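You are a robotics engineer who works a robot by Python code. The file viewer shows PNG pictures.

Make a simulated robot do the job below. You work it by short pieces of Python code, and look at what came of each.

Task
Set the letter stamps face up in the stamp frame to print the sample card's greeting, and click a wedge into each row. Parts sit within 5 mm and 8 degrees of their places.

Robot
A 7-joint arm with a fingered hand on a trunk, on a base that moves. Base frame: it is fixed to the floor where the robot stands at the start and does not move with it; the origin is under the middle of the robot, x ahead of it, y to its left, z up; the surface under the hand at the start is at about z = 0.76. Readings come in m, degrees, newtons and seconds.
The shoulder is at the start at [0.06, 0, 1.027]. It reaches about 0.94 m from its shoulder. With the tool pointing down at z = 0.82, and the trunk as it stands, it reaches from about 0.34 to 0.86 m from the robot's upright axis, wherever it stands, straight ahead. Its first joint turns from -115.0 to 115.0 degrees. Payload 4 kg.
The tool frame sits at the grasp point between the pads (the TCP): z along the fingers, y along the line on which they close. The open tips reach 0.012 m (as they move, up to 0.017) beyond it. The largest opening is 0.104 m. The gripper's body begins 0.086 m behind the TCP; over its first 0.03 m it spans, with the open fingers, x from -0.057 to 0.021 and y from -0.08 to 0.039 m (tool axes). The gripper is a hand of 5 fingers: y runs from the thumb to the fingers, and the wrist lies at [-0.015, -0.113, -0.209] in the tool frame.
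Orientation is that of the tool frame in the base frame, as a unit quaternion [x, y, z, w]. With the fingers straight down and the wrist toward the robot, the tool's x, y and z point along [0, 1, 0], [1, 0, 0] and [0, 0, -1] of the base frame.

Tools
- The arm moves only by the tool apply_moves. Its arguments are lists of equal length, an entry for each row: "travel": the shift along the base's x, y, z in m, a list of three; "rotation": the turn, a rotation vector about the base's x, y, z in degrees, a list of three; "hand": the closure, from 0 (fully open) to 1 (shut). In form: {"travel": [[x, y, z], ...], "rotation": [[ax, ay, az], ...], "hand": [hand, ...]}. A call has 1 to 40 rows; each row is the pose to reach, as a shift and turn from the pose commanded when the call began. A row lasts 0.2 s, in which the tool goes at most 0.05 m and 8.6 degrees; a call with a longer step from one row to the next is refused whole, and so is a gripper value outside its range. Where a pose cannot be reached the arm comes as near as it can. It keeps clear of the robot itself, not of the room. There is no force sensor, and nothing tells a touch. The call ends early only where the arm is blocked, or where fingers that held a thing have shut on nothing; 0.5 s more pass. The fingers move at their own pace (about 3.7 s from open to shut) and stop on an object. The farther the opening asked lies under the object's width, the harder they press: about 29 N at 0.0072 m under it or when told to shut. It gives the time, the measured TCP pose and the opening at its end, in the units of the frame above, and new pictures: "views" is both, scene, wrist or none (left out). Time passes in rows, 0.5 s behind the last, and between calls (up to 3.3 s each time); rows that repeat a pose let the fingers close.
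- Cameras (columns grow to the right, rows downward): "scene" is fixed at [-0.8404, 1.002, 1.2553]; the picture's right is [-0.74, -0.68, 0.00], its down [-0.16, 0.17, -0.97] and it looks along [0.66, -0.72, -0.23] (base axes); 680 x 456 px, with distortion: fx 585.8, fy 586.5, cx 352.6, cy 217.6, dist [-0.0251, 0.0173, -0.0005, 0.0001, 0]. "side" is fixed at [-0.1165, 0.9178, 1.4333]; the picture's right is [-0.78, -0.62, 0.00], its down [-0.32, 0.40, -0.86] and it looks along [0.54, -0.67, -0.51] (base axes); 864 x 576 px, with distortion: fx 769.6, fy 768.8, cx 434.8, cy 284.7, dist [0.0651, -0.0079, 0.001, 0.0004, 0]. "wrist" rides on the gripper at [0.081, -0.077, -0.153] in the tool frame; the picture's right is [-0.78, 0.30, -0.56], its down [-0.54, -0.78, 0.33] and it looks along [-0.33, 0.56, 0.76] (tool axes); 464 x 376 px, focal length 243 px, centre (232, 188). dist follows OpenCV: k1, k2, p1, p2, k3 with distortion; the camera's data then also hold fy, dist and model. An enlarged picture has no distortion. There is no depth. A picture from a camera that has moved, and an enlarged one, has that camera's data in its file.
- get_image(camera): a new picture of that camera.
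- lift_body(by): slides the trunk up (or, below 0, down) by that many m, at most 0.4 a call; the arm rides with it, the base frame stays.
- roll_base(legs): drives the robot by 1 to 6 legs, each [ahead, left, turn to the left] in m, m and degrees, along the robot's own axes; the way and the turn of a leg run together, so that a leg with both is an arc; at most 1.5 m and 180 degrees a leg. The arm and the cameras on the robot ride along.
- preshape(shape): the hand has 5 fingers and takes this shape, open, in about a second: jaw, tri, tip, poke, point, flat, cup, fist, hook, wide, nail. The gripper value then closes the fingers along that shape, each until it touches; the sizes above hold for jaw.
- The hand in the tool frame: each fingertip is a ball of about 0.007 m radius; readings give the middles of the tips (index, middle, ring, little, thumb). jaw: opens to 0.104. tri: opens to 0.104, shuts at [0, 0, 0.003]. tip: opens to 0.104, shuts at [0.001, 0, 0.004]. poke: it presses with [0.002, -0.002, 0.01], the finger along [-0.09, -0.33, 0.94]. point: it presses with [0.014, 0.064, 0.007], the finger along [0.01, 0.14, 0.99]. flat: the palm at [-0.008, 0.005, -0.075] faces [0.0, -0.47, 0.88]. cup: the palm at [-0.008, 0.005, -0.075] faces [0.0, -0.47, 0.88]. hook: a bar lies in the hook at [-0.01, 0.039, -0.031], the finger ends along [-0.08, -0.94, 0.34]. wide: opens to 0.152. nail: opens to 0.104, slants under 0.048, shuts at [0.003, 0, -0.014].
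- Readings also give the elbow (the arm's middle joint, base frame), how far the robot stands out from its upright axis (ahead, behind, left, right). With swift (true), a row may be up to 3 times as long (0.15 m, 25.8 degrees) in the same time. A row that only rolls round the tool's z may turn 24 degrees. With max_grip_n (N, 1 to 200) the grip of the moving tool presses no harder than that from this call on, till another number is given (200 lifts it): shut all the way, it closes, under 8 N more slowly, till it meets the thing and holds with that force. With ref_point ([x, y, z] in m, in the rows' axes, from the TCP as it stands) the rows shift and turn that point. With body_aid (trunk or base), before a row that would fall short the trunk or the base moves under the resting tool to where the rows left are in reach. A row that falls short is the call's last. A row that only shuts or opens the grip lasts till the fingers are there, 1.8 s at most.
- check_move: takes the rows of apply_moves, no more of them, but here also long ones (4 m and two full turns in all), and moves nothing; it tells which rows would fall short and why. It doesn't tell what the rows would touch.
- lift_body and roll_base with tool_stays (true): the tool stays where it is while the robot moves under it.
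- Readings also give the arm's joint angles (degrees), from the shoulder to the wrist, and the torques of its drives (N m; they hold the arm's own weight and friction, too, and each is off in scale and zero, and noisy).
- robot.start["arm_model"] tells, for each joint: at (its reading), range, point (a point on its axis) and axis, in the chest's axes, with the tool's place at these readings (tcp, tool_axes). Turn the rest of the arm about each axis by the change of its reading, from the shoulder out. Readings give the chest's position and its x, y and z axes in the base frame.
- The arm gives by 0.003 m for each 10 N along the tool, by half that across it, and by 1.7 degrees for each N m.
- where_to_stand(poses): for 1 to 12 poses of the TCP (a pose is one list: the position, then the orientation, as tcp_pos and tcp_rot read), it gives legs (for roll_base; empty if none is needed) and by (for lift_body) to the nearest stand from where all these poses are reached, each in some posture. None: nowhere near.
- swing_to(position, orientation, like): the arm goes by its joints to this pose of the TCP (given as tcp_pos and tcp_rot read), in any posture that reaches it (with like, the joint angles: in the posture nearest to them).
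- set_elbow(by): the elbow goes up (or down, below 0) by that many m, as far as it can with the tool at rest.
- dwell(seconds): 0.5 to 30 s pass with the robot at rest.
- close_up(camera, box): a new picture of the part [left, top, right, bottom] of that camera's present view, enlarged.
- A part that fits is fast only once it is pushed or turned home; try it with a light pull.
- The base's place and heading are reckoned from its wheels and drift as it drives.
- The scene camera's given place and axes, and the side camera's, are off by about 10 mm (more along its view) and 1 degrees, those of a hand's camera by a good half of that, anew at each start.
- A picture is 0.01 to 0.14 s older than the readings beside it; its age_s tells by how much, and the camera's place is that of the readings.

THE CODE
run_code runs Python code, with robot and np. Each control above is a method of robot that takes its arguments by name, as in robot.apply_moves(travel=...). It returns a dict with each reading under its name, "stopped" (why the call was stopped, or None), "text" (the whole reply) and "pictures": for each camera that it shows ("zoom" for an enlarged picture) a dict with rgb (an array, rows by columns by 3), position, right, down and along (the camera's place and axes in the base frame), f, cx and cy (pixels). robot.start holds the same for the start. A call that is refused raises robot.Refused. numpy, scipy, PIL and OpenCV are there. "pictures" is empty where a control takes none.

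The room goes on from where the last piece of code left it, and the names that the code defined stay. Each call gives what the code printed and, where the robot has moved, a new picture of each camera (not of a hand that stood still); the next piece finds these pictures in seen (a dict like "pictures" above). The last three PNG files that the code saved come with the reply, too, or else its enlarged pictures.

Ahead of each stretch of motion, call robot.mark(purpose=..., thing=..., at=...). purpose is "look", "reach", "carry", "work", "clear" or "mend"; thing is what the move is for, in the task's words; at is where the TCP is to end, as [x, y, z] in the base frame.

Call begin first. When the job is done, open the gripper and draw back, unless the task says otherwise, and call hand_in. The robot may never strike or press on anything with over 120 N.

Request:
begin()

```text
The code runs in /workdir/runs/start0.
t: 0.0
tcp_pos: [0.4887, 0.4508, 1.0431]
tcp_rot: [0.707, 0.707, 0.0, -0.001]
opening: 0.1041
shape: jaw
fingertips: [[0.0061, 0.0575, 0.0032], [-0.0115, 0.0587, 0.004], [-0.0277, 0.0584, 0.0004], [-0.0435, 0.0574, -0.0191], [-0.0001, -0.0588, 0.0016]]
joint angles: [-77.8, 38.7, -41.6, 67.8, -2.9, 55.1, 50.0]
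joint torques: [0.08, -17.68, -3.11, -7.84, -0.5, -0.59, 0.01]
elbow: [0.105, 0.2129, 1.3027]
trunk travel left (down, up): [-0.607, 0.383]
robot x, y, heading: [0.0026, -0.0013, -0.1]
stands out: [0.565, 0.276, 0.494, 0.276]
chest position: [-0.0004, 0.0034, 1.0277]
chest axes: [[1.0, 0.0, -0.0009], [0.0, 1.0, -0.0022], [0.0009, 0.0022, 1.0]]
at 0 s; pictures: scene, wrist, side
```

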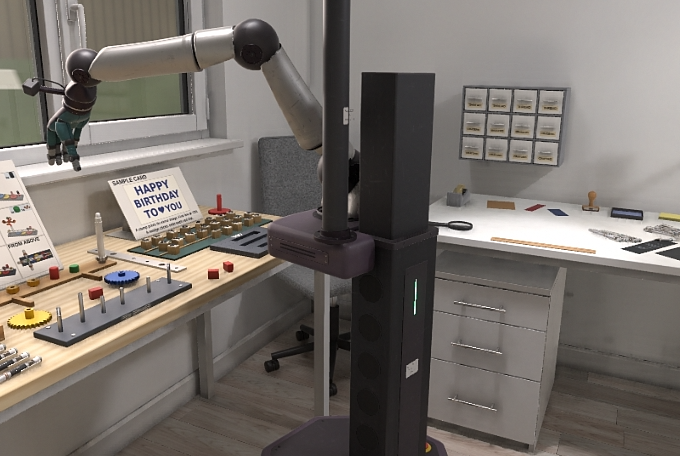

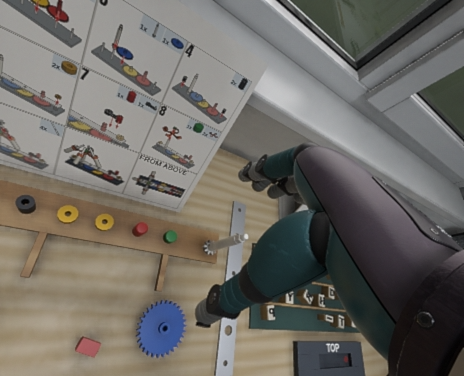

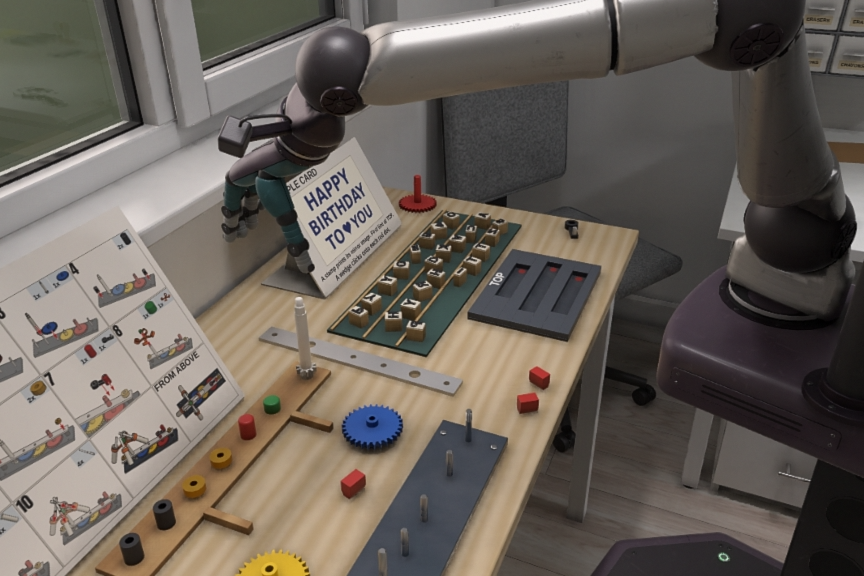

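```python
import numpy as np, cv2
from PIL import Image
print(robot.start.keys())
print(robot.start['arm_model'])
for k,p in robot.start['pictures'].items():
    print(k,{a:b for a,b in p.items() if a!='rgb'})
r=robot.close_up(camera='side',box=[270,130,430,300]); Image.fromarray(r['pictures']['zoom']['rgb']).save('a.png')
print({a:b for a,b in r['pictures']['zoom'].items() if a!='rgb'}, r['pictures']['zoom']['rgb'].shape)
r=robot.close_up(camera='side',box=[330,200,530,360]); Image.fromarray(r['pictures']['zoom']['rgb']).save('b.png')
r=robot.close_up(camera='side',box=[460,230,610,350]); Image.fromarray(r['pictures']['zoom']['rgb']).save('c.png')
```

```text
dict_keys(['stopped', 'text', 't', 'tcp_pos', 'tcp_rot', 'opening', 'shape', 'fingertips', 'joint angles', 'joint torques', 'elbow', 'trunk travel left (down, up)', 'robot x, y, heading', 'stands out', 'chest position', 'chest axes', 'pictures', 'arm_model'])
{'at': [-77.77, 38.68, -41.65, 67.83, -2.91, 55.06, 49.95], 'range': [[-112.0, 112.0], [-18.0, 155.0], [-147.0, 147.0], [2.0, 152.0], [-164.0, 164.0], [-115.0, 115.0], [-172.0, 172.0]], 'point': [[0.0592, -0.0021, -0.0998], [0.0591, -0.0023, 0.0002], [0.0729, 0.0617, 0.0823], [0.1052, 0.2109, 0.2739], [0.1909, 0.2813, 0.2587], [0.3732, 0.4308, 0.2263], [0.4155, 0.4311, 0.1705]], 'axis': [[0.0009, 0.0022, -1.0], [-0.9773, 0.2118, -0.0004], [0.1317, 0.6091, 0.7821], [-0.6201, 0.6661, -0.4144], [0.7659, 0.6284, -0.136], [-0.6107, 0.6449, -0.4595], [0.6035, 0.0033, -0.7974]], 'slides': [False, False, False, False, False, False, False], 'tcp': [0.4871, 0.4467, 0.0174], 'tool_axes': [[-0.0004, 1.0, 0.0038], [1.0, 0.0004, 0.0021], [0.0021, 0.0038, -1.0]]}
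scene {'position': array([-0.8404,  1.002 ,  1.2553]), 'right': array([-0.736, -0.677,  0.   ]), 'down': array([-0.1565,  0.1701, -0.9729]), 'along': array([ 0.6587, -0.716 , -0.2312]), 'f': 585.8, 'cx': 352.6, 'cy': 217.6, 'fy': 586.5, 'dist': array([-0.0251,  0.0173, -0.0005,  0.0001,  0.    ]), 'model': 'radial', 'age_s': 0.015}
wrist {'position': array([0.4128, 0.5326, 1.1941]), 'right': array([ 0.2956, -0.7755,  0.5578]), 'down': array([-0.776 , -0.5355, -0.3332]), 'along': array([ 0.5571, -0.3344, -0.7602]), 'f': 242.7, 'cx': 232.0, 'cy': 188.0, 'age_s': 0.024}
side {'position': array([-0.1165,  0.9178,  1.4333]), 'right': array([-0.7812, -0.6243,  0.    ]), 'down': array([-0.3196,  0.3999, -0.859 ]), 'along': array([ 0.5363, -0.6711, -0.5119]), 'f': 769.6, 'cx': 434.8, 'cy': 284.7, 'fy': 768.8, 'dist': array([ 0.0651, -0.0079,  0.001 ,  0.0004,  0.    ]), 'model': 'radial', 'age_s': 0.025}
{'position': array([-0.1165,  0.9178,  1.4333]), 'right': array([-0.7812, -0.6243,  0.    ]), 'down': array([-0.3196,  0.3999, -0.859 ]), 'along': array([ 0.5363, -0.6711, -0.5119]), 'f': 2609.8, 'cx': 718.7, 'cy': 524.1, 'age_s': 0.025} (576, 864, 3)
at 0 s; pictures: a.png, b.png, c.png
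```

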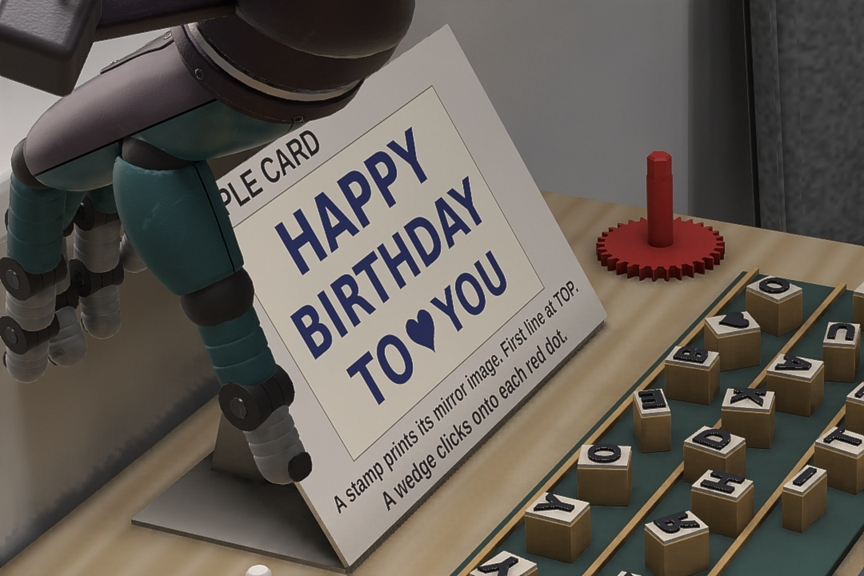

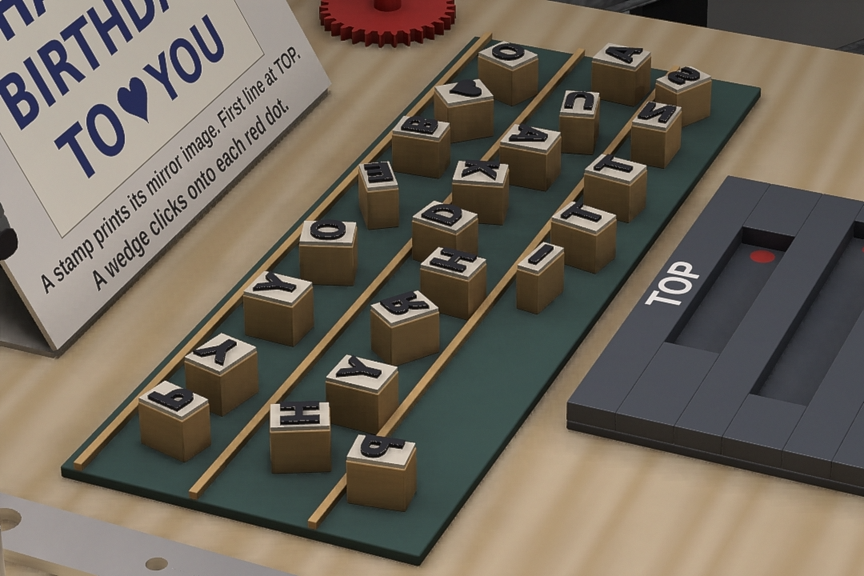

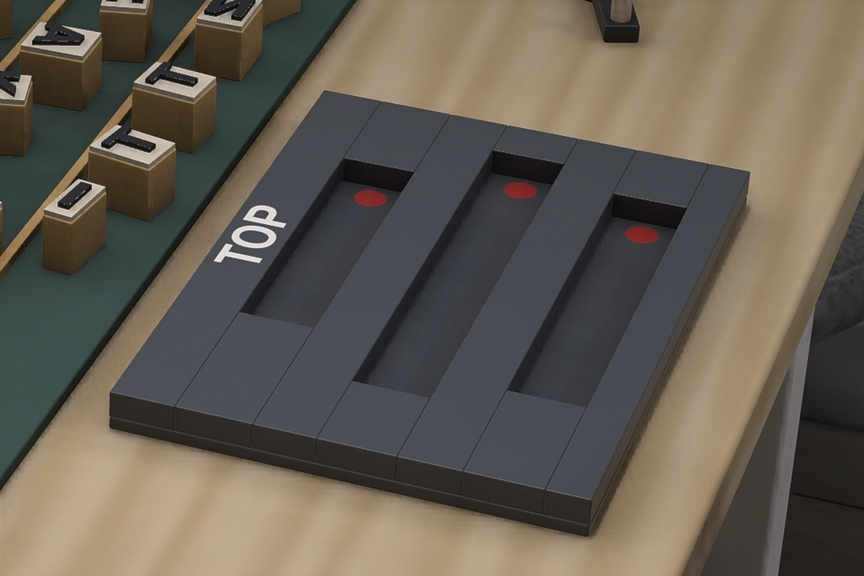

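```python
from scipy.spatial.transform import Rotation as Rot
def cam(p): return {a:b for a,b in p.items() if a!='rgb'}
def ray(p,u,v):
    x=(u-p['cx'])/p['f']; y=(v-p['cy'])/p.get('fy',p['f'])
    if 'dist' in p and p['dist'] is not None:
        K=np.eye(3); q=cv2.undistortPoints(np.array([[[x,y]]],float),K,np.array(p['dist'],float))[0,0]; x,y=q
    d=np.array(p['along'])+x*np.array(p['right'])+y*np.array(p['down'])
    return np.array(p['position']),d/np.linalg.norm(d)
def onz(p,u,v,z):
    o,d=ray(p,u,v); return o+d*(z-o[2])/d[2]
def proj(p,P):
    P=np.asarray(P,float); D=P-np.array(p['position'])
    zz=D@np.array(p['along']); x=D@np.array(p['right'])/zz; y=D@np.array(p['down'])/zz
    if 'dist' in p and p['dist'] is not None:
        k1,k2,p1,p2,k3=p['dist']; r2=x*x+y*y; s=1+k1*r2+k2*r2*r2+k3*r2**3
        x,y=x*s+2*p1*x*y+p2*(r2+2*x*x), y*s+p1*(r2+2*y*y)+2*p2*x*y
    return np.stack([p['cx']+p['f']*x,p['cy']+p.get('fy',p['f'])*y],-1)
def tri(rays):
    A=np.zeros((3,3));b=np.zeros(3)
    for o,d in rays:
        M=np.eye(3)-np.outer(d,d);A+=M;b+=M@o
    P=np.linalg.solve(A,b)
    return P,[np.linalg.norm(np.cross(P-o,d)) for o,d in rays]
def zoom(c,box,fn=None):
    p=robot.close_up(camera=c,box=[int(round(b)) for b in box])['pictures']['zoom']
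    if fn: Image.fromarray(p['rgb']).save(fn)
    return p
def top(p,x0,x1,y0,y1,z,res=0.00025):
    # up=+x, right=-y
    xs=np.arange(x1,x0,-res); ys=np.arange(y1,y0,-res)
    X,Y=np.meshgrid(xs,ys,indexing='ij')
    uv=proj(p,np.stack([X,Y,np.full_like(X,z)],-1)).astype(np.float32)
    return cv2.remap(p['rgb'],uv[...,0],uv[...,1],cv2.INTER_CUBIC)
zs1=zoom('side',[330,200,530,360]); zs2=zoom('side',[460,230,610,350])
zw=zoom('side',[490,355,580,420],'a.png')
zc=zoom('scene',[120,195,290,275],'b.png')
print(onz(zs2,110,428,0.76),onz(zs2,590,536,0.76),onz(zs1,62,475,.76),onz(zs1,419,566,.76),onz(zs1,760,96,.76))
Image.fromarray(top(zs1,0.40,0.62,-0.15,0.32,0.785,0.0004)).save('c.png')
```

```text
[0.48141113 0.08620111 0.76      ] [0.32551671 0.04123042 0.76      ] [0.62978965 0.2510232  0.76      ] [0.46798595 0.20630027 0.76      ] [ 0.59537536 -0.24360473  0.76      ]
at 0 s; pictures: a.png, b.png, c.png
```

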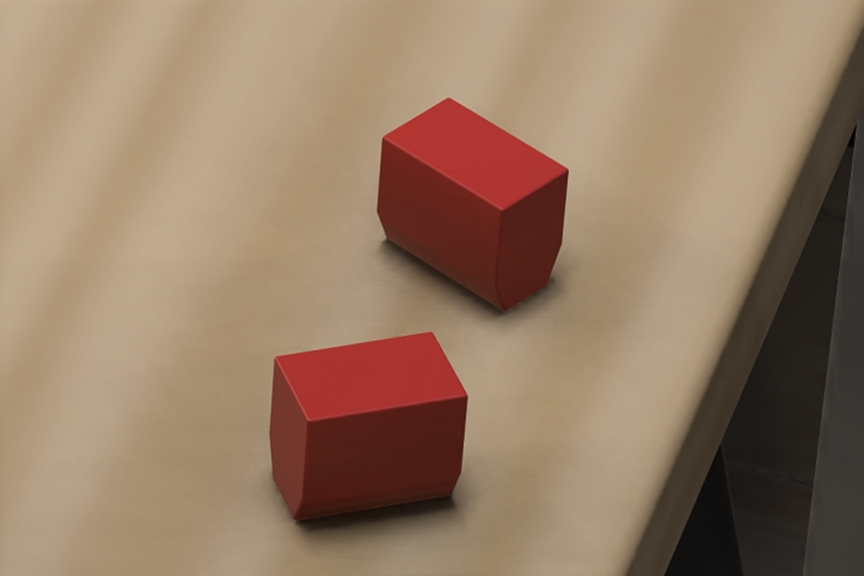

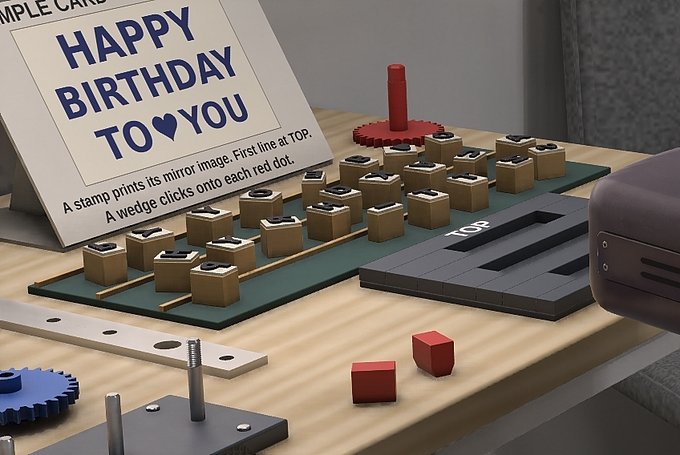

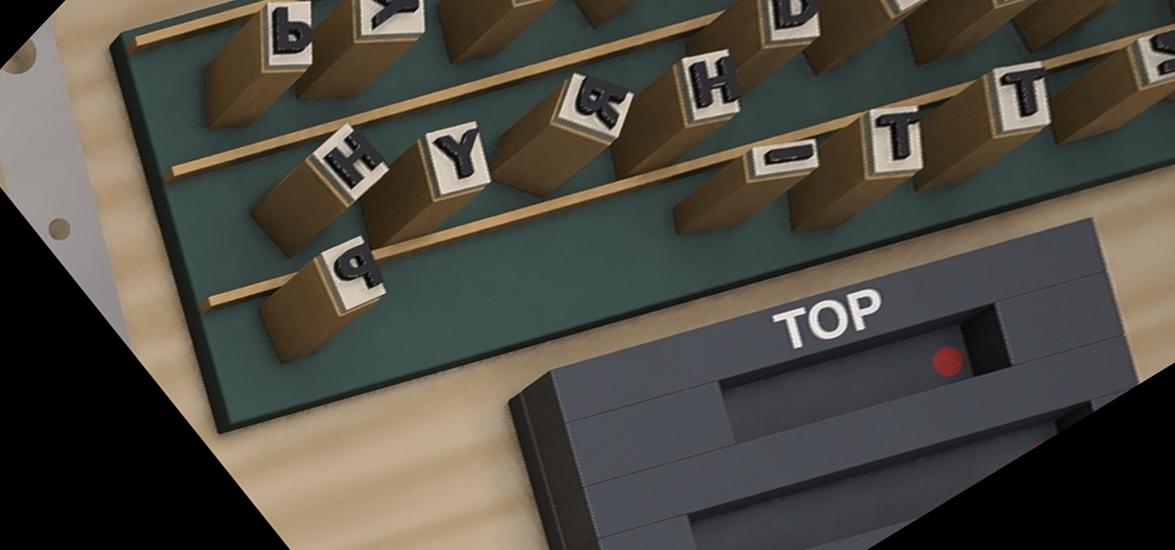

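```python
def mosaic(ps,x0,x1,y0,y1,z,res):
    xs=np.arange(x1,x0,-res); ys=np.arange(y1,y0,-res)
    X,Y=np.meshgrid(xs,ys,indexing='ij'); P=np.stack([X,Y,np.full_like(X,z)],-1)
    out=np.zeros(X.shape+(3,),np.uint8); best=np.full(X.shape,-1e9)
    for p in ps:
        uv=proj(p,P).astype(np.float32); h,w=p['rgb'].shape[:2]
        m=np.minimum(np.minimum(uv[...,0],w-1-uv[...,0]),np.minimum(uv[...,1],h-1-uv[...,1]))
        im=cv2.remap(p['rgb'],uv[...,0],uv[...,1],cv2.INTER_CUBIC)
        k=(m>best)&(m>=0); out[k]=im[k]; best[k]=m[k]
    return out
SZ=[zoom('side',[u,v,u+120,v+80]) for u in (320,400,480) for v in (195,245,295)]
im=mosaic(SZ,0.30,0.80,-0.28,0.30,0.787,0.0004)
Image.fromarray(im).save('a.png'); print(im.shape)
```

```text
(1250, 1450, 3)
at 0 s; pictures: a.png
```

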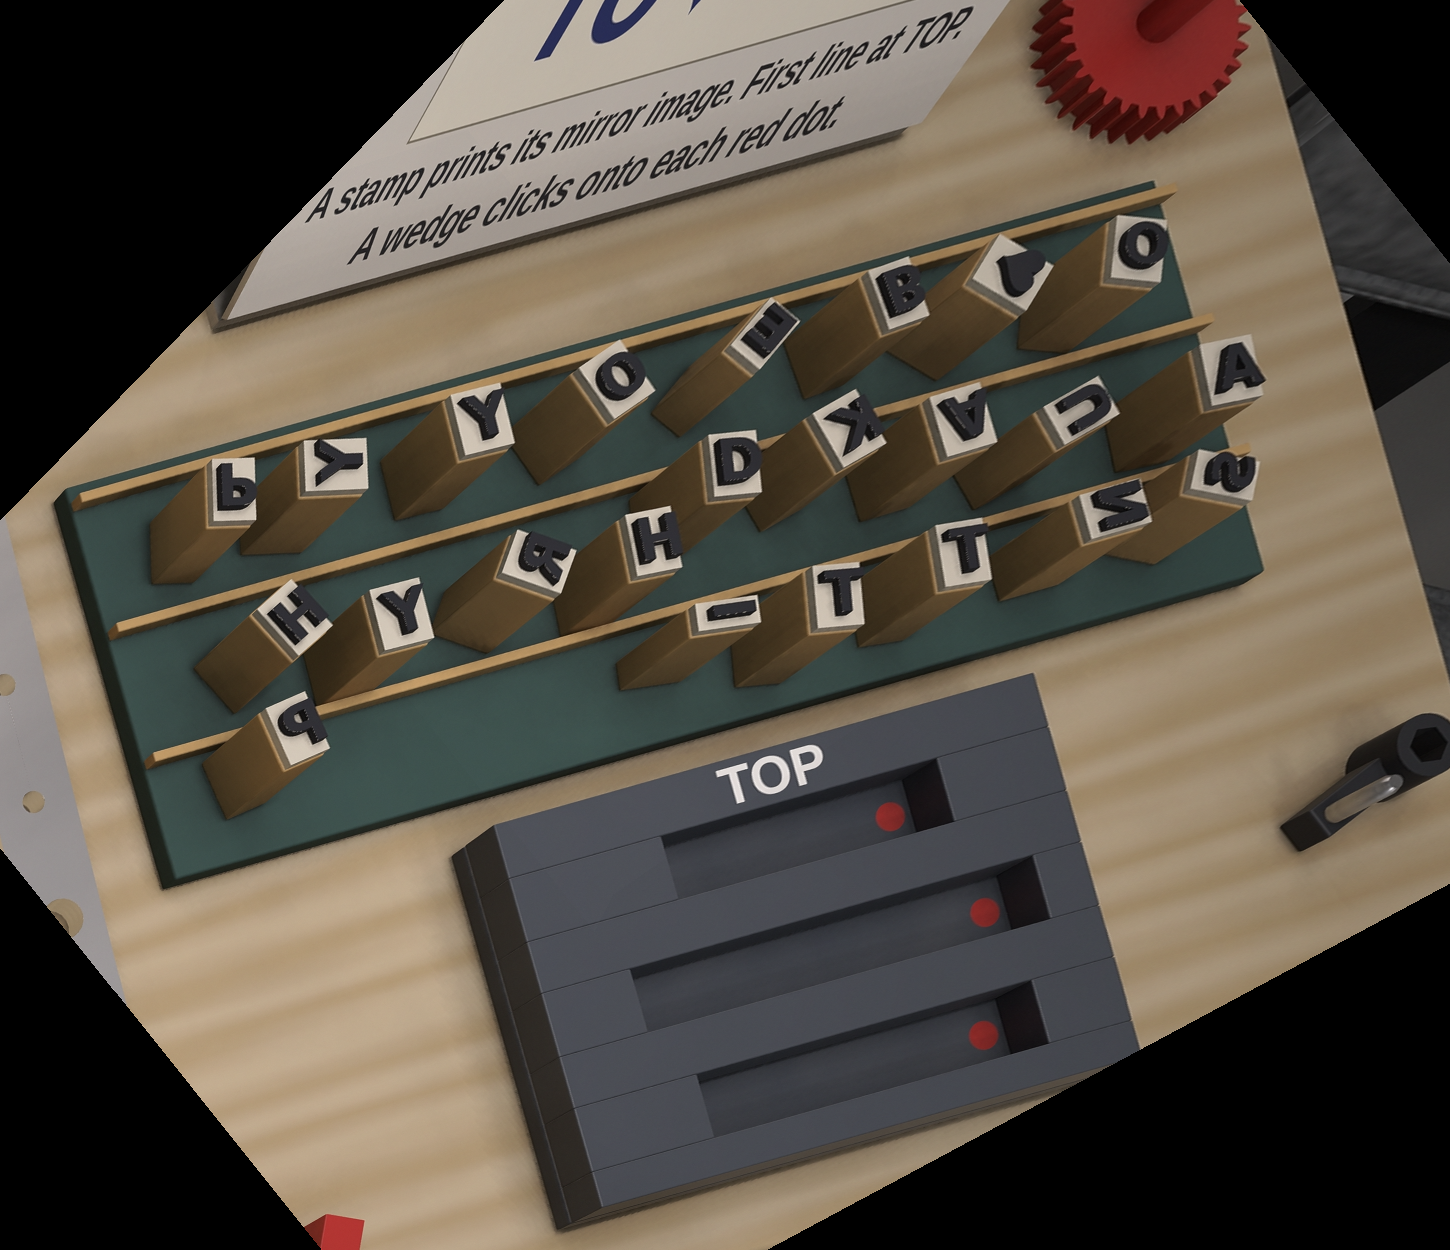

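```python
z1=zoom('side',[340,285,436,349],'a.png'); print(z1['f'])
z2=zoom('wrist',[240,270,370,376],'b.png'); print(z2['f'],z2['rgb'].shape)
z3=zoom('side',[205,170,345,285],'c.png')
```

```text
6925.4
861.0 (376, 464, 3)
at 0 s; pictures: a.png, b.png, c.png
```

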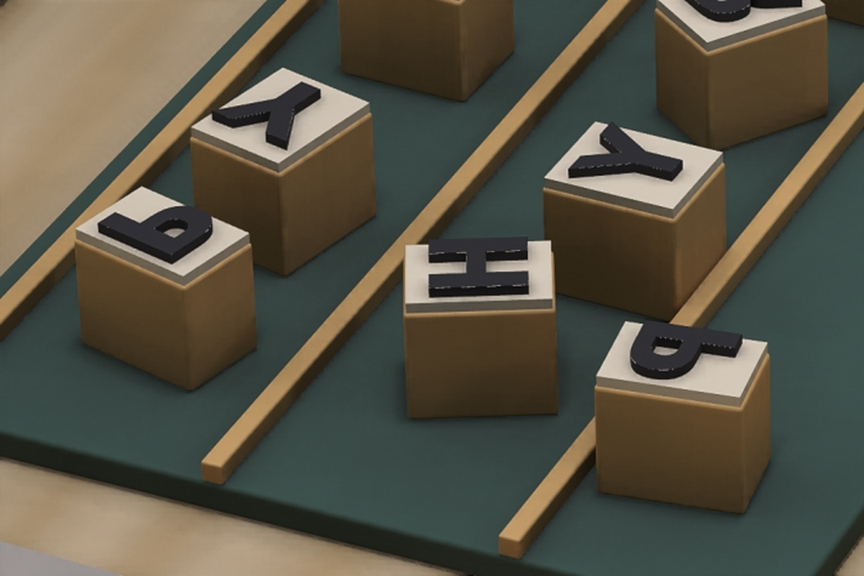

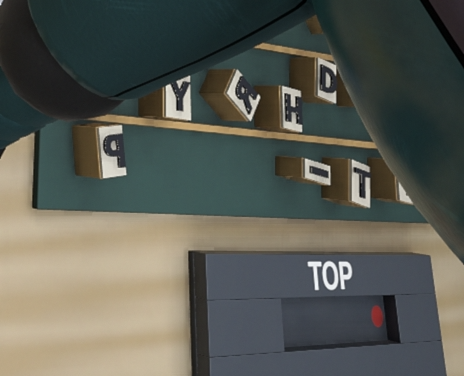

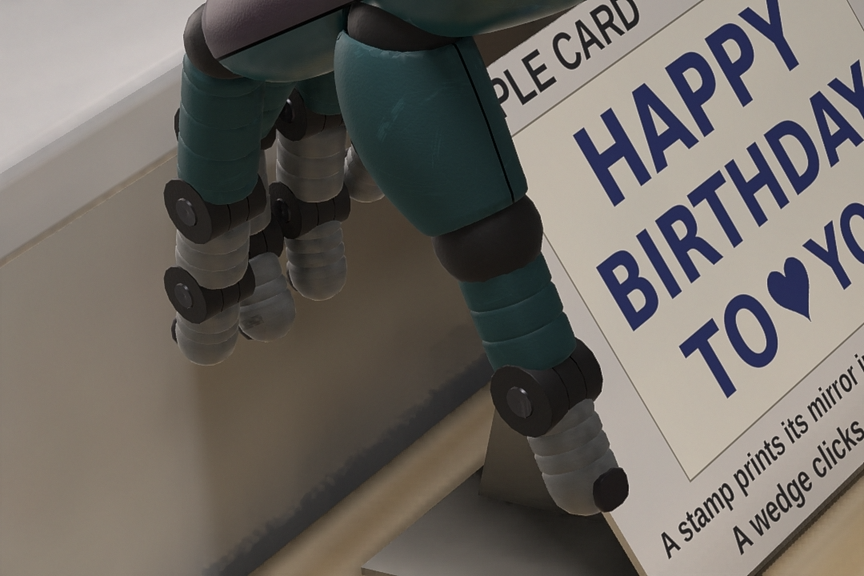

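```python
from scipy.optimize import least_squares
AM=robot.start['arm_model']
q0=np.array(AM['at']); JP=np.array(AM['point']); JA=np.array(AM['axis']); JA/=np.linalg.norm(JA,axis=1)[:,None]; JR=np.array(AM['range'])
def fk(q):
    R=np.eye(3); t=np.zeros(3); pts=[]
    for i in range(7):
        pts.append(R@JP[i]+t)
        Ri=cv2.Rodrigues(JA[i]*np.radians(q[i]-q0[i]))[0]
        t=t+R@(JP[i]-Ri@JP[i]); R=R@Ri
    return R@np.array(AM['tcp'])+t, R@np.array(AM['tool_axes']).T, pts
R0=np.array([[0,1,0],[1,0,0],[0,0,-1.]])
def Rz(a): return Rot.from_euler('z',a,degrees=True).as_matrix()
def Ryaw(a): return Rz(a)@R0
def ik(P,R,qs,chest,w=1e-5):
    def f(q):
        p,r,_=fk(q); return np.r_[p+chest-P,0.2*cv2.Rodrigues(r@R.T)[0].ravel(),w*(q-qs)]
    s=least_squares(f,np.clip(qs,JR[:,0]+.1,JR[:,1]-.1),bounds=(JR[:,0],JR[:,1]))
    return s.x,np.linalg.norm(s.fun[:6])
np.set_printoptions(precision=4,suppress=True,linewidth=160)
p0=np.array(robot.start['tcp_pos'])
tests={'row3':([.36,-.02,.79],16),'row3r':([.38,-.10,.79],16),'row2+':([.40,-.0,.79],196),'row2-':([.40,0,.79],-164),'heart':([.69,-.105,.79],-125),'U':([.637,-.133,.79],120),'Y1':([.615,.165,.79],91),'P1':([.604,.207,.79],180),'B':([.683,-.06,.79],-163),'w':([.30,.165,.785],-10)}
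for k,(P,a) in tests.items():
    d=np.array(P)-p0
    r=robot.check_move(travel=[list(d+[0,0,.06]),list(d+[0,0,.06]),list(d)],rotation=[[0,0,a/2],[0,0,a],[0,0,a]],hand=[0,0,0])
    print(k,r['text'])
print(onz(zw,475,153,.785),onz(zw,370,376,.785),onz(robot.start['pictures']['side'],353,477,.785))
```

```text
row3 every row is in reach
fingertips at the last pose, as now bent (base frame): [[0.413, 0.001, 0.787], [0.419, -0.015, 0.786], [0.424, -0.031, 0.79], [0.426, -0.046, 0.809], [0.303, -0.037, 0.788]]
row3r every row is in reach
fingertips at the last pose, as now bent (base frame): [[0.433, -0.079, 0.787], [0.439, -0.095, 0.786], [0.444, -0.111, 0.79], [0.446, -0.126, 0.809], [0.323, -0.117, 0.788]]
row2+ every row is in reach
fingertips at the last pose, as now bent (base frame): [[0.345, -0.022, 0.787], [0.34, -0.006, 0.786], [0.335, 0.01, 0.79], [0.333, 0.025, 0.809], [0.456, 0.016, 0.788]]
row2- every row is in reach
fingertips at the last pose, as now bent (base frame): [[0.345, -0.022, 0.787], [0.34, -0.006, 0.786], [0.335, 0.01, 0.79], [0.333, 0.025, 0.809], [0.456, 0.016, 0.788]]
heart every row is in reach
fingertips at the last pose, as now bent (base frame): [[0.661, -0.157, 0.787], [0.647, -0.148, 0.786], [0.633, -0.138, 0.79], [0.621, -0.128, 0.809], [0.723, -0.057, 0.788]]
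U every row is in reach
fingertips at the last pose, as now bent (base frame): [[0.602, -0.086, 0.787], [0.616, -0.077, 0.786], [0.631, -0.069, 0.79], [0.645, -0.063, 0.809], [0.666, -0.185, 0.788]]
Y1 every row is in reach
fingertips at the last pose, as now bent (base frame): [[0.607, 0.222, 0.787], [0.624, 0.224, 0.786], [0.641, 0.224, 0.79], [0.656, 0.222, 0.809], [0.615, 0.105, 0.788]]
P1 would fall short: row 2 (row 2: joint 6 at its end (1 is at the shoulder); short by 0.001 m and 7.0 degrees; another posture of the arm reaches the last pose; with body_aid the robot looks for a place from which the rows are in reach)
fingertips at the last pose, as now bent (base frame): [[0.545, 0.2, 0.787], [0.544, 0.217, 0.786], [0.544, 0.234, 0.79], [0.546, 0.249, 0.809], [0.662, 0.206, 0.788]]
B would fall short: row 2, 3 (row 2: joint 6 at its end (1 is at the shoulder); short by 0.001 m and 24.0 degrees; no clear posture reaches the last pose from here; it does with the base 0.1 m ahead and 0.0 to the left; it does with the tool turned by [9.0, -29.0, 0.0] degrees about the base axes; with body_aid the robot looks for a place from which the rows are in reach)
fingertips at the last pose, as now bent (base frame): [[0.629, -0.083, 0.787], [0.623, -0.067, 0.786], [0.618, -0.051, 0.79], [0.615, -0.036, 0.809], [0.739, -0.043, 0.788]]
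w every row is in reach
fingertips at the last pose, as now bent (base frame): [[0.358, 0.16, 0.782], [0.356, 0.143, 0.781], [0.353, 0.127, 0.785], [0.348, 0.112, 0.804], [0.241, 0.175, 0.783]]
[0.3024 0.1618 0.785 ] [0.2855 0.2181 0.785 ] [0.3655 0.4661 0.785 ]
at 0 s; pictures: scene, wrist, side
```

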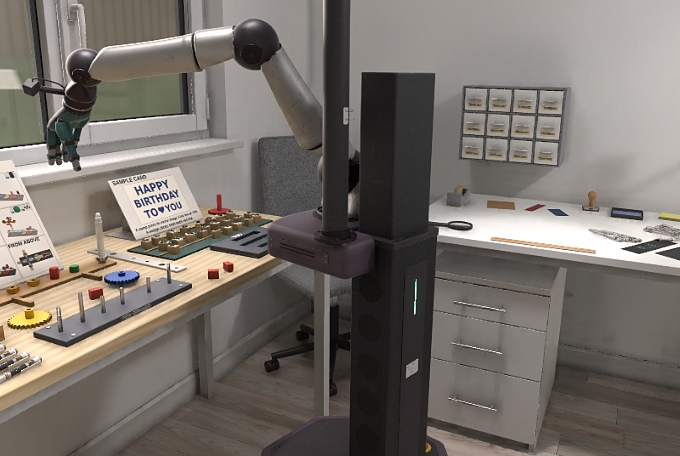

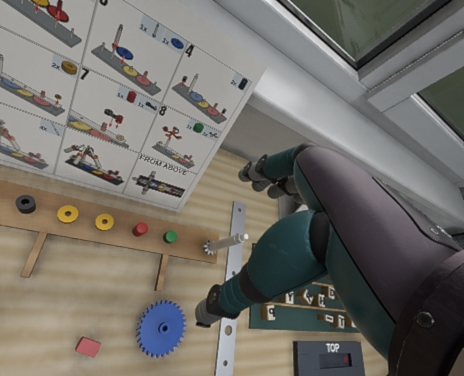

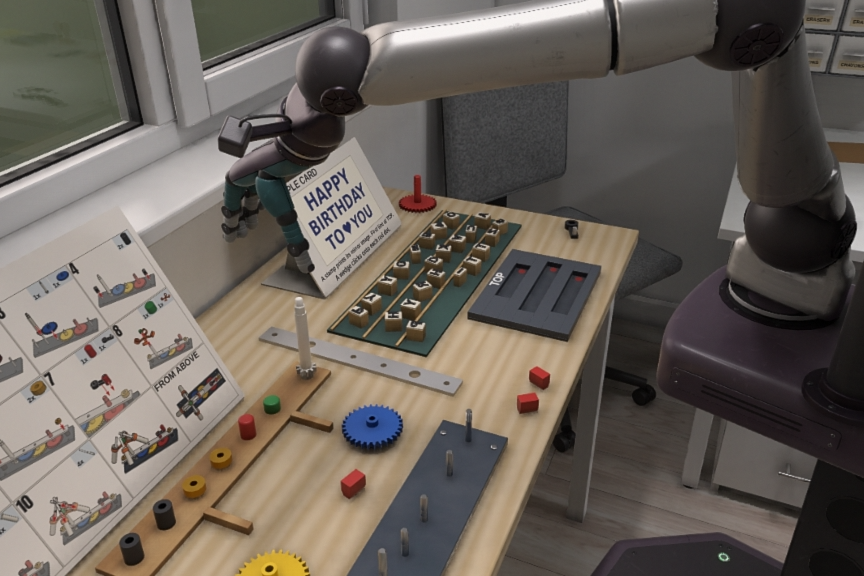

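```python
src='''
import numpy as np, cv2
from scipy.ndimage import map_coordinates, gaussian_filter1d
def rod(v): return cv2.Rodrigues(np.asarray(v,float))[0]
def camR(p):
    if '_R' not in p:
        M=np.array([p['right'],p['down'],p['along']],float).T; U,_,V=np.linalg.svd(M); p['_R']=U@V
    return p['_R']
def cpose(p,c):
    R=camR(p); return R@rod(c[3:6]), np.array(p['position'])+R@c[:3]
def pj(p,c,P):
    R,t=cpose(p,c); D=(np.asarray(P,float)-t)@R
    return np.stack([p['cx']-.5+p['f']*D[...,0]/D[...,2],p['cy']-.5+p['f']*D[...,1]/D[...,2]],-1)
def ry(p,c,u,v):
    R,t=cpose(p,c); d=R@np.array([(u+.5-p['cx'])/p['f'],(v+.5-p['cy'])/p['f'],1]); return t,d/np.linalg.norm(d)
def oz(p,c,u,v,z):
    o,d=ry(p,c,u,v); return o+d*(z-o[2])/d[2]
def Rzd(a):
    a=np.radians(a); c,s=np.cos(a),np.sin(a); return np.array([[c,-s,0],[s,c,0],[0,0,1.]])
SG=np.array([[1,1],[-1,1],[-1,-1],[1,-1.]])
def rect(l,w,z): return np.c_[SG*[l/2,w/2],np.full(4,z)]
def fimg(p):
    if '_f' not in p: p['_f']=cv2.GaussianBlur(p['rgb'].astype(np.float32),(0,0),0.7)
    return p['_f']
def edge_pts(p,a,b,ts,rad,pol=0,hw=3,minG=2.0,sig=None):
    """find edge near segment a-b (px) at fractions ts. pol: sign of brightness change along the normal (dy,-dx)"""
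    im=fimg(p); H,W=im.shape[:2]; d=b-a; L=np.linalg.norm(d)
    if L<4 or len(ts)==0: return np.zeros((0,2)),np.zeros(0),np.zeros(0)
    d=d/L; n=np.array([d[1],-d[0]]); C=a+np.outer(ts,b-a)
    m=rad+hw+3; ok=(C[:,0]>m)&(C[:,0]<W-m)&(C[:,1]>m)&(C[:,1]<H-m); C=C[ok]; ts=np.asarray(ts)[ok]
    if len(C)==0: return np.zeros((0,2)),np.zeros(0),np.zeros(0)
    s=np.arange(-rad-1,rad+1.01,0.5); k=np.arange(-hw,hw+.1,1.)
    G=(C[:,None,None,:]+s[None,:,None,None]*n+k[None,None,:,None]*d).astype(np.float32)
    V=cv2.remap(im,G[...,0].reshape(len(C),-1),G[...,1].reshape(len(C),-1),cv2.INTER_LINEAR).reshape(len(C),len(s),len(k),3).mean(2)
    g=gaussian_filter1d(V,1.0,axis=1,order=1,mode='nearest')*2
    mag=np.sqrt((g**2).mean(-1))
    if pol: mag=mag*(g.mean(-1)*pol>0)
    wgt=np.exp(-0.5*(s/(sig or rad))**2)
    out=[];gs=[];tt=[]
    for i in range(len(C)):
        mm=mag[i]; pk=np.where((mm[1:-1]>mm[:-2])&(mm[1:-1]>=mm[2:]))[0]+1
        if len(pk)==0: continue
        j=pk[np.argmax(mm[pk]*wgt[pk])]
        if mm[j]<minG: continue
        den=mm[j-1]-2*mm[j]+mm[j+1]; o=0.5*(mm[j-1]-mm[j+1])/den if den<0 else 0
        out.append(C[i]+n*(s[j]+0.5*o)); gs.append(mm[j]); tt.append(ts[i])
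    return np.array(out).reshape(-1,2),np.array(gs),np.array(tt)
def hidden(o,P,boxes):
    """P (n,3) hidden from o by boxes [(R,c,half)]"""
    h=np.zeros(len(P),bool)
    for R,c,hf in boxes:
        a=(o-c)@R; d=(P-o)@R; d=np.where(np.abs(d)<1e-12,1e-12,d)
        t1=(-hf-a)/d; t2=(hf-a)/d
        tn=np.minimum(t1,t2).max(1); tf=np.maximum(t1,t2).min(1)
        h|=(tn<tf)&(tn<1)&(tf>0)
    return h
def linres(A,B,M):
    d=B-A; d=d/np.linalg.norm(d,axis=-1,keepdims=True); e=M-A
    return e[...,0]*d[...,1]-e[...,1]*d[...,0]
'''
open('vis.py','w').write(src); exec(src)
# point based start: side camera only, rotation from the right angles
obs=[(zs2,'FL',110,393),(zs2,'FR',325,90.5),(zs2,'NL',592,499),(zs2,'NR',750,171),(zs2,'FLb',110,428),(zs2,'NLb',589,536),
(zc,'FL',359,268),(zc,'NL',555,298),(zc,'FLb',360,287),(zc,'NLb',555,321),(z2,'FL',206,252),(z2,'FR',430,256),(z2,'FLb',189,250),
(zs2,'d1',370.5,198.5),(z2,'d1',376.5,316),(zs1,'m1',419,566),(zc,'m1',220,330),(z2,'m1',32,208),(zs1,'m2',62,476),(zc,'m2',28,294),(zs1,'m3',760,96),(zc,'m3',611,172),
(zs1,'p1',401,473),(z1,'p1',741,397),(z2,'p1',105,177),(zc,'p1',222,273)]
names=sorted(set(o[1] for o in obs))
def cid(p): return 'wrist' if p['rgb'].shape[1]==464 else ('side' if p['rgb'].shape[1]==864 else 'scene')
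CI={'side':0,'scene':1,'wrist':2}
x0=np.r_[np.zeros(18),np.concatenate([tri([ry(p,np.zeros(6),u,v) for p,n,u,v in obs if n==k])[0] if sum(o[1]==k for o in obs)>1 else [0.39,-.17,.775] for k in names])]
def f(x):
    c=x[:18].reshape(3,6); Pn=dict(zip(names,x[18:].reshape(-1,3))); r=[]
    for p,n,u,v in obs: r+=list(pj(p,c[CI[cid(p)]],Pn[n])-[u,v])
    r+=list((c/np.array([[.01]*3+[.012]*3,[.01]*3+[.012]*3,[.005]*3+[.007]*3])).ravel())
    for a in ('FR','NL','NR'): r.append((Pn[a][2]-Pn['FL'][2])/1e-4)
    for a in ('NLb','m1','m2','m3'): r.append((Pn[a][2]-Pn['FLb'][2])/1e-4)
    r.append((Pn['FLb'][2]-.76)/.005)
    r+=list((Pn['FL']+Pn['NR']-Pn['FR']-Pn['NL'])[:2]/1e-4); r.append((Pn['FL']-Pn['FR'])@(Pn['FL']-Pn['NL'])/2e-5)
    return np.array(r)
s=least_squares(f,x0,x_scale=1e-3); print(s.cost,s.x[:18].reshape(3,6)); 
for k,v in zip(names,s.x[18:].reshape(-1,3)): print(k,v)
CAL={k:s.x[:18].reshape(3,6)[i].copy() for k,i in CI.items()}
print(np.round(s.fun[:2*len(obs)],1))
st=robot.start; Rt=Rot.from_quat(st['tcp_rot']).as_matrix(); tips=np.array(st['fingertips'])@Rt.T+st['tcp_pos']
print(pj(z3,CAL['side'],tips),pj(z3,np.zeros(6),tips))
```

```text
46.24751699311743 [[ 0.0022 -0.0025 -0.0054  0.0034 -0.0044  0.0023]
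 [ 0.0022  0.0055  0.0052 -0.0113  0.0255 -0.0052]
 [-0.0002 -0.0011 -0.0001  0.0018 -0.0005 -0.0041]]
FL [0.4907 0.0792 0.774 ]
FLb [0.4904 0.0793 0.7601]
FR [ 0.5543 -0.1441  0.774 ]
NL [0.333  0.0342 0.774 ]
NLb [0.3323 0.0348 0.7601]
NR [ 0.3965 -0.189   0.774 ]
d1 [ 0.5033 -0.0987  0.7647]
m1 [0.4758 0.2009 0.7601]
m2 [0.6403 0.2463 0.7601]
m3 [ 0.607  -0.2552  0.7601]
p1 [0.5002 0.1811 0.7899]
[-0.2 -0.3 -0.1  0.4 -0.3 -0.   0.4 -0.4 -0.2 -0.  -0.1  0.4  0.  -0.8 -0.2  1.6  0.2 -0.8  0.3 -1.3  0.3  1.  -0.2 -0.6 -0.3  0.2 -0.1  0.2  0.3  0.   0.9
  0.5 -0.8  0.3  0.6 -0.6 -0.3  0.1  0.5  0.2 -0.  -0.1  0.   0.3  3.  -7.5 -1.1  2.7 -0.7 -0.1  0.1  0.5]
[[219.2501 343.4965]
 [277.8702 317.6921]
 [332.0069 279.4587]
 [377.8256 181.294 ]
 [593.7196 482.0307]] [[204.8155 315.0414]
 [263.9298 289.3788]
 [318.5466 251.1245]
 [364.9058 152.3292]
 [582.6069 454.6975]]
at 0 s; pictures: none, as the robot has not moved
```

```python
src2='''
from scipy.spatial.transform import Rotation as Rot
def hand_of(op): return float(np.clip(1-op/0.104,0,1))
def yaw_of(R): return np.degrees(np.arctan2(R[1,1],R[0,1]))
def rows_to(poses,hands,**kw):
    """poses: list of (P,R) absolute commanded"""
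    tr=[[float(v) for v in (P-C['P'])] for P,R in poses]
    ro=[[float(v) for v in Rot.from_matrix(R@C['R'].T).as_rotvec(degrees=True)] for P,R in poses]
    if kw.pop('check',False): return robot.check_move(travel=tr,rotation=ro,hand=[float(h) for h in hands])
    r=robot.apply_moves(travel=tr,rotation=ro,hand=[float(h) for h in hands],**kw)
    C['P'],C['R'],C['h']=poses[-1][0].copy(),poses[-1][1].copy(),hands[-1]; note(r)
    if r['stopped']: print('STOPPED',r['text'])
    return r
def note(r):
    C['r']=r; C['Pm']=np.array(r['tcp_pos']); C['Rm']=Rot.from_quat(r['tcp_rot']).as_matrix(); LOG.append((C['P'].copy(),C['R'].copy(),{k:v for k,v in r.items() if k!='pictures'}))
def stat():
    r=C['r']; print('t',r['t'],'P',C['Pm'],'err mm',np.round((C['Pm']-C['P'])*1e3,1),'yaw %.2f'%yaw_of(C['Rm']),'rot err',np.round(Rot.from_matrix(C['Rm']@C['R'].T).as_rotvec(degrees=True),2),'open',r['opening'],'q',r['joint angles'],'chest z',r['chest position'][2])
def path(wps,R1=None,dyaw=None,h1=None,step=0.035,astep=8.0,blend=0.03,rspan=(0,1),hspan=(0,1),minrows=1,ease=True):
    """rounded polyline from the commanded pose through wps; the turn is spread over rspan of the way"""
    pts=[C['P']]+[np.array(w,float) for w in wps]; D=[pts[0]]
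    for i in range(1,len(pts)-1):
        a,b,c=pts[i-1],pts[i],pts[i+1]; la,lc=np.linalg.norm(b-a),np.linalg.norm(c-b)
        A=b+(a-b)/la*min(blend,la*.5); B=b+(c-b)/lc*min(blend*2,lc*.5)
        D+=list(np.linspace(D[-1],A,40)[1:]); t=np.linspace(0,1,30)[1:,None]; D+=list((1-t)**2*A+2*t*(1-t)*b+t*t*B)
    D+=list(np.linspace(D[-1],pts[-1],40)[1:]); D=np.array(D)
    s=np.r_[0,np.cumsum(np.linalg.norm(np.diff(D,axis=0),axis=1))]; L=s[-1]; fr=s/L if L>1e-9 else np.linspace(0,1,len(s))
    if R1 is None: R1=C['R']
    if dyaw is None: dyaw=(yaw_of(R1)-yaw_of(C['R'])+180)%360-180
    rest=Rot.from_matrix(C['R'].T@Rzd(-dyaw)@R1).as_rotvec(); ang=abs(dyaw)+np.degrees(np.linalg.norm(rest))
    if rspan[1]<=0: rspan=(rspan[0]/L,1+rspan[1]/L)
    g=np.clip((fr-rspan[0])/(rspan[1]-rspan[0]),0,1)
    cost=np.r_[0,np.cumsum(np.maximum(np.diff(s)/step,np.diff(g)*ang/astep))]+np.arange(len(s))*1e-9; T=cost[-1]
    if ease and T>1.5:
        n=int(np.ceil(T+1.2)); w=np.ones(n); w[0]=.5; w[-1]=.3
    else: n=max(int(np.ceil(T-1e-6)),1); w=np.ones(n)
    if n<minrows: n=minrows; w=np.ones(n)
    cs=np.cumsum(w)/w.sum()*T; poses=[];hands=[]
    if h1 is None: h1=C['h']
    for c_ in cs:
        P=np.array([np.interp(c_,cost,D[:,k]) for k in range(3)]); gi=np.interp(c_,cost,g)
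        poses.append((P,Rzd(dyaw*gi)@C['R']@rod(rest*gi))); hands.append(C['h']+(h1-C['h'])*float(np.clip((c_/T-hspan[0])/(hspan[1]-hspan[0]),0,1)))
    poses[-1]=(pts[-1],R1); hands[-1]=h1
    return poses,hands
def go(wps,R1=None,views=None,grip=None,check=False,**kw):
    poses,hands=path(wps,R1,**kw); k={}
    if views: k['views']=views
    if grip: k['max_grip_n']=grip
    if check: return rows_to(poses[:40],hands[:40],check=True)
    for i in range(0,len(poses),40):
        r=rows_to(poses[i:i+40],hands[i:i+40],**k)
        if r['stopped']: raise RuntimeError('stopped')
    return r
def zoom(c,box,fn=None):
    p=robot.close_up(camera=c,box=[int(round(b)) for b in box])['pictures']['zoom']; p['cam']=c; p['Pm']=C['Pm'].copy(); p['Rm']=C['Rm'].copy(); p['k']=len(LOG)
    if fn: Image.fromarray(p['rgb']).save(fn)
    return p
def full(c):
    p=robot.get_image(camera=c)['pictures'][c]; p['cam']=c; p['Pm']=C['Pm'].copy(); p['Rm']=C['Rm'].copy(); p['k']=len(LOG); return p
def zoomat(c,P,size,fn=None,base=None):
    """enlarged picture round the point P, size m wide"""
    b=base or (full(c) if c=='wrist' else robot.start['pictures'][c]); H,W=b['rgb'].shape[:2]
    u,v=pj(b,CAL[c],P); hw=size/2/np.dot(np.array(P)-b['position'],b['along'])*b['f']; hw=min(hw,W/2); hh=hw*H/W
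    u=np.clip(u,hw,W-hw); v=np.clip(v,hh,H-hh)
    return zoom(c,[u-hw,v-hh,u+hw,v+hh],fn)
def sheet(ims,fn,cols=2,h=None):
    ims=[i['rgb'] if isinstance(i,dict) else i for i in ims]; h=h or max(i.shape[0] for i in ims)
    ims=[i if i.shape[0]==h else cv2.resize(i,(int(i.shape[1]*h/i.shape[0]),h),interpolation=cv2.INTER_CUBIC) for i in ims]
    rows=[np.hstack(ims[i:i+cols]) for i in range(0,len(ims),cols)]; W=max(r.shape[1] for r in rows)
    Image.fromarray(np.vstack([np.pad(r,((0,0),(0,W-r.shape[1]),(0,0))) for r in rows])).save(fn)
'''
open('mot.py','w').write(src2); exec(src2)
LOG=[]; C={'P':np.array(robot.start['tcp_pos']),'R':Ryaw(0),'h':0.0}; note(robot.start)
for p in SZ+[zs1,zs2,zw,z1,z3]: p['cam']='side'; p['k']=0
zc['cam']='scene'; zc['k']=0
W0=[zoom('wrist',b) for b in ([240,280,330,353],[280,303,370,376],[290,270,380,343],[50,313,128,376])]
S0=[zoom('side',[u,v,u+96,v+64]) for u,v in [(335,285),(365,290),(365,250),(400,250),(400,215),(430,240),(435,200),(460,270),(490,240),(515,250),(500,285),(485,358),(305,452)]]
C0=[zoom('scene',[u,v,u+72,v+48]) for u,v in [(122,220),(165,205),(200,200),(205,220),(185,245),(60,270)]]
robot.mark(purpose='reach',thing='letter stamp Y',at=[0.563,0.135,0.785])
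r=robot.preshape(shape='tip'); note(r); print(r['text'])
go([[0.50,0.20,0.95]],Ryaw(10),h1=hand_of(0.06)); stat(); print(C['r']['fingertips'])
```

```text
t: 0.9
tcp_pos: [0.4889, 0.4512, 1.0432]
tcp_rot: [0.707, 0.707, -0.001, 0.0]
opening: 0.1029
shape: tip
fingertips: [[0.0007, 0.0583, 0.003], [-0.0086, -0.0039, -0.0423], [-0.0247, -0.0081, -0.0504], [-0.0371, -0.0091, -0.0557], [-0.0001, -0.0588, 0.0016]]
joint angles: [-77.7, 38.8, -41.6, 67.6, -2.9, 55.2, 49.9]
joint torques: [0.08, -17.42, -3.09, -7.97, -0.48, -0.52, -0.02]
elbow: [0.108, 0.2145, 1.2987]
trunk travel left (down, up): [-0.607, 0.383]
robot x, y, heading: [0.0026, -0.0013, -0.1]
stands out: [0.556, 0.276, 0.495, 0.276]
chest position: [-0.0004, 0.0034, 1.0277]
chest axes: [[1.0, 0.0, -0.0009], [0.0, 1.0, -0.0022], [0.0009, 0.0022, 1.0]]
t 4.3 P [0.5    0.1996 0.9498] err mm [ 0.  -0.4 -0.2] yaw 9.98 rot err [-0.01  0.16 -0.02] open 0.0598 q [-55.4, 16.7, -33.3, 111.9, -1.7, 18.3, 17.5] chest z 1.0268
[[-0.0003, 0.0369, 0.0038], [-0.0089, -0.0042, -0.0468], [-0.025, -0.0063, -0.0547], [-0.0359, -0.0077, -0.0617], [-0.0001, -0.0377, 0.0033]]
at 4 s; pictures: scene, wrist, side, 052_zoom.png, 053_zoom.png, 054_zoom.png
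```

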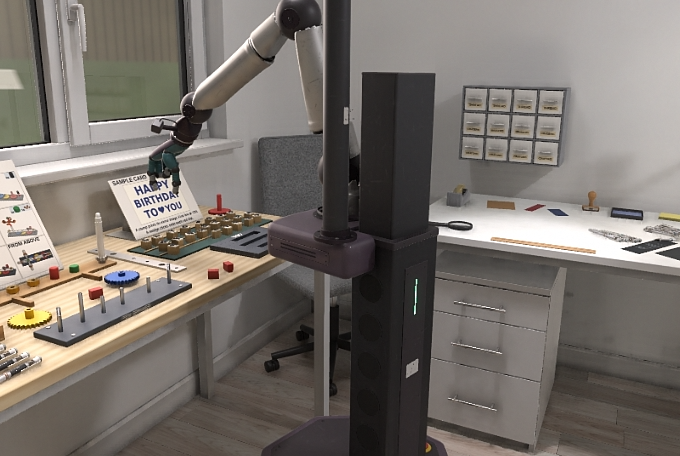

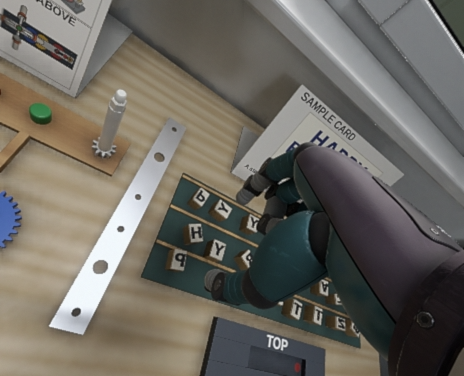

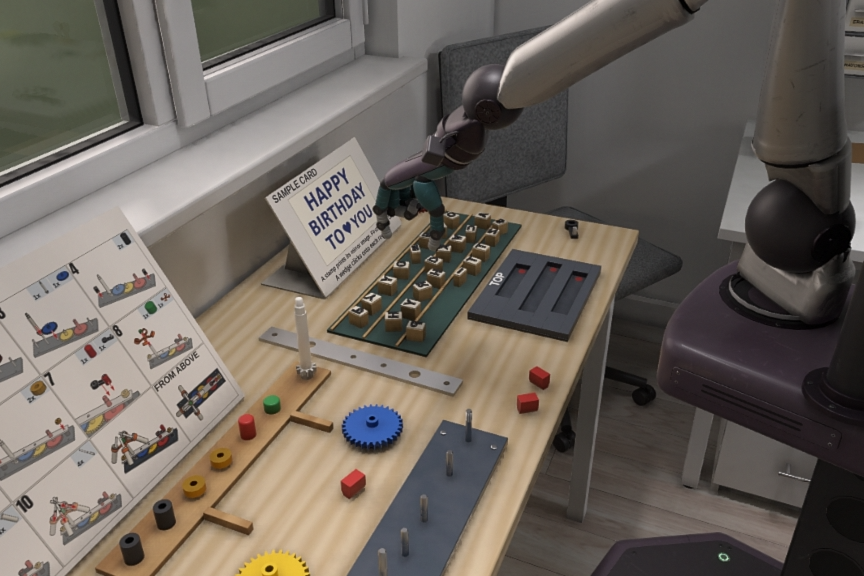

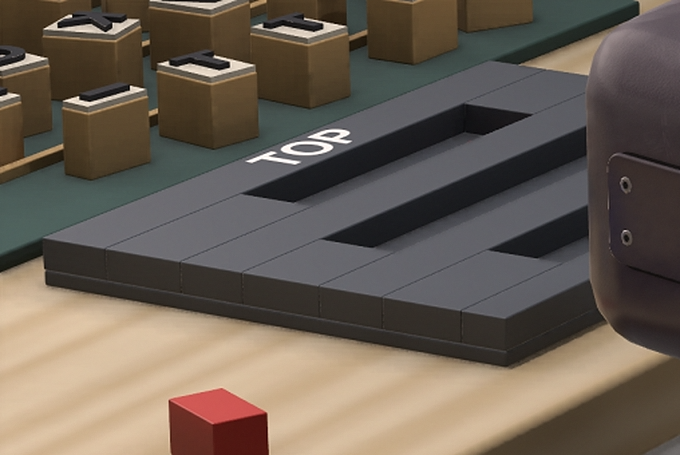

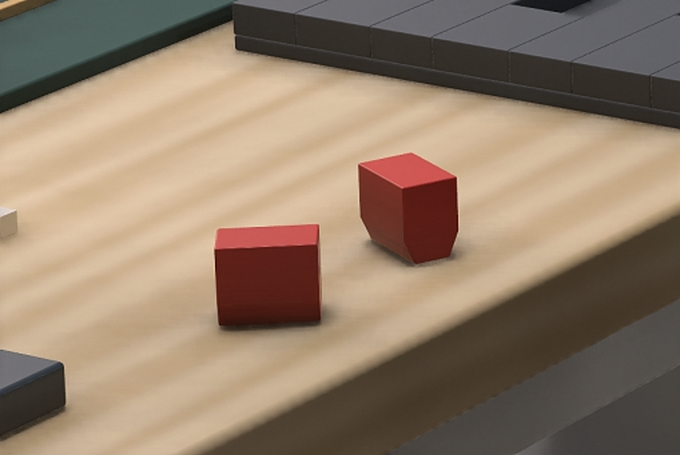

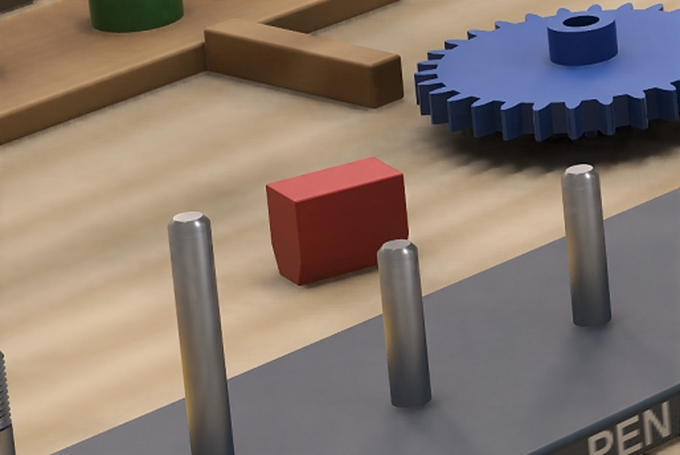

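```python
W1=[zoom('wrist',b) for b in ([135,215,235,296],[165,165,265,246],[195,300,289,376],[255,300,349,376],[280,280,374,356],[175,170,305,300])]
sheet(W1,'a.png',3)
H1=[zoomat('side',C['Pm']+[0,0,.015],0.14),zoomat('scene',C['Pm']+[0,0,.015],0.14)]
sheet(H1,'b.png',2)
```

```text
at 4 s; pictures: a.png, b.png
```

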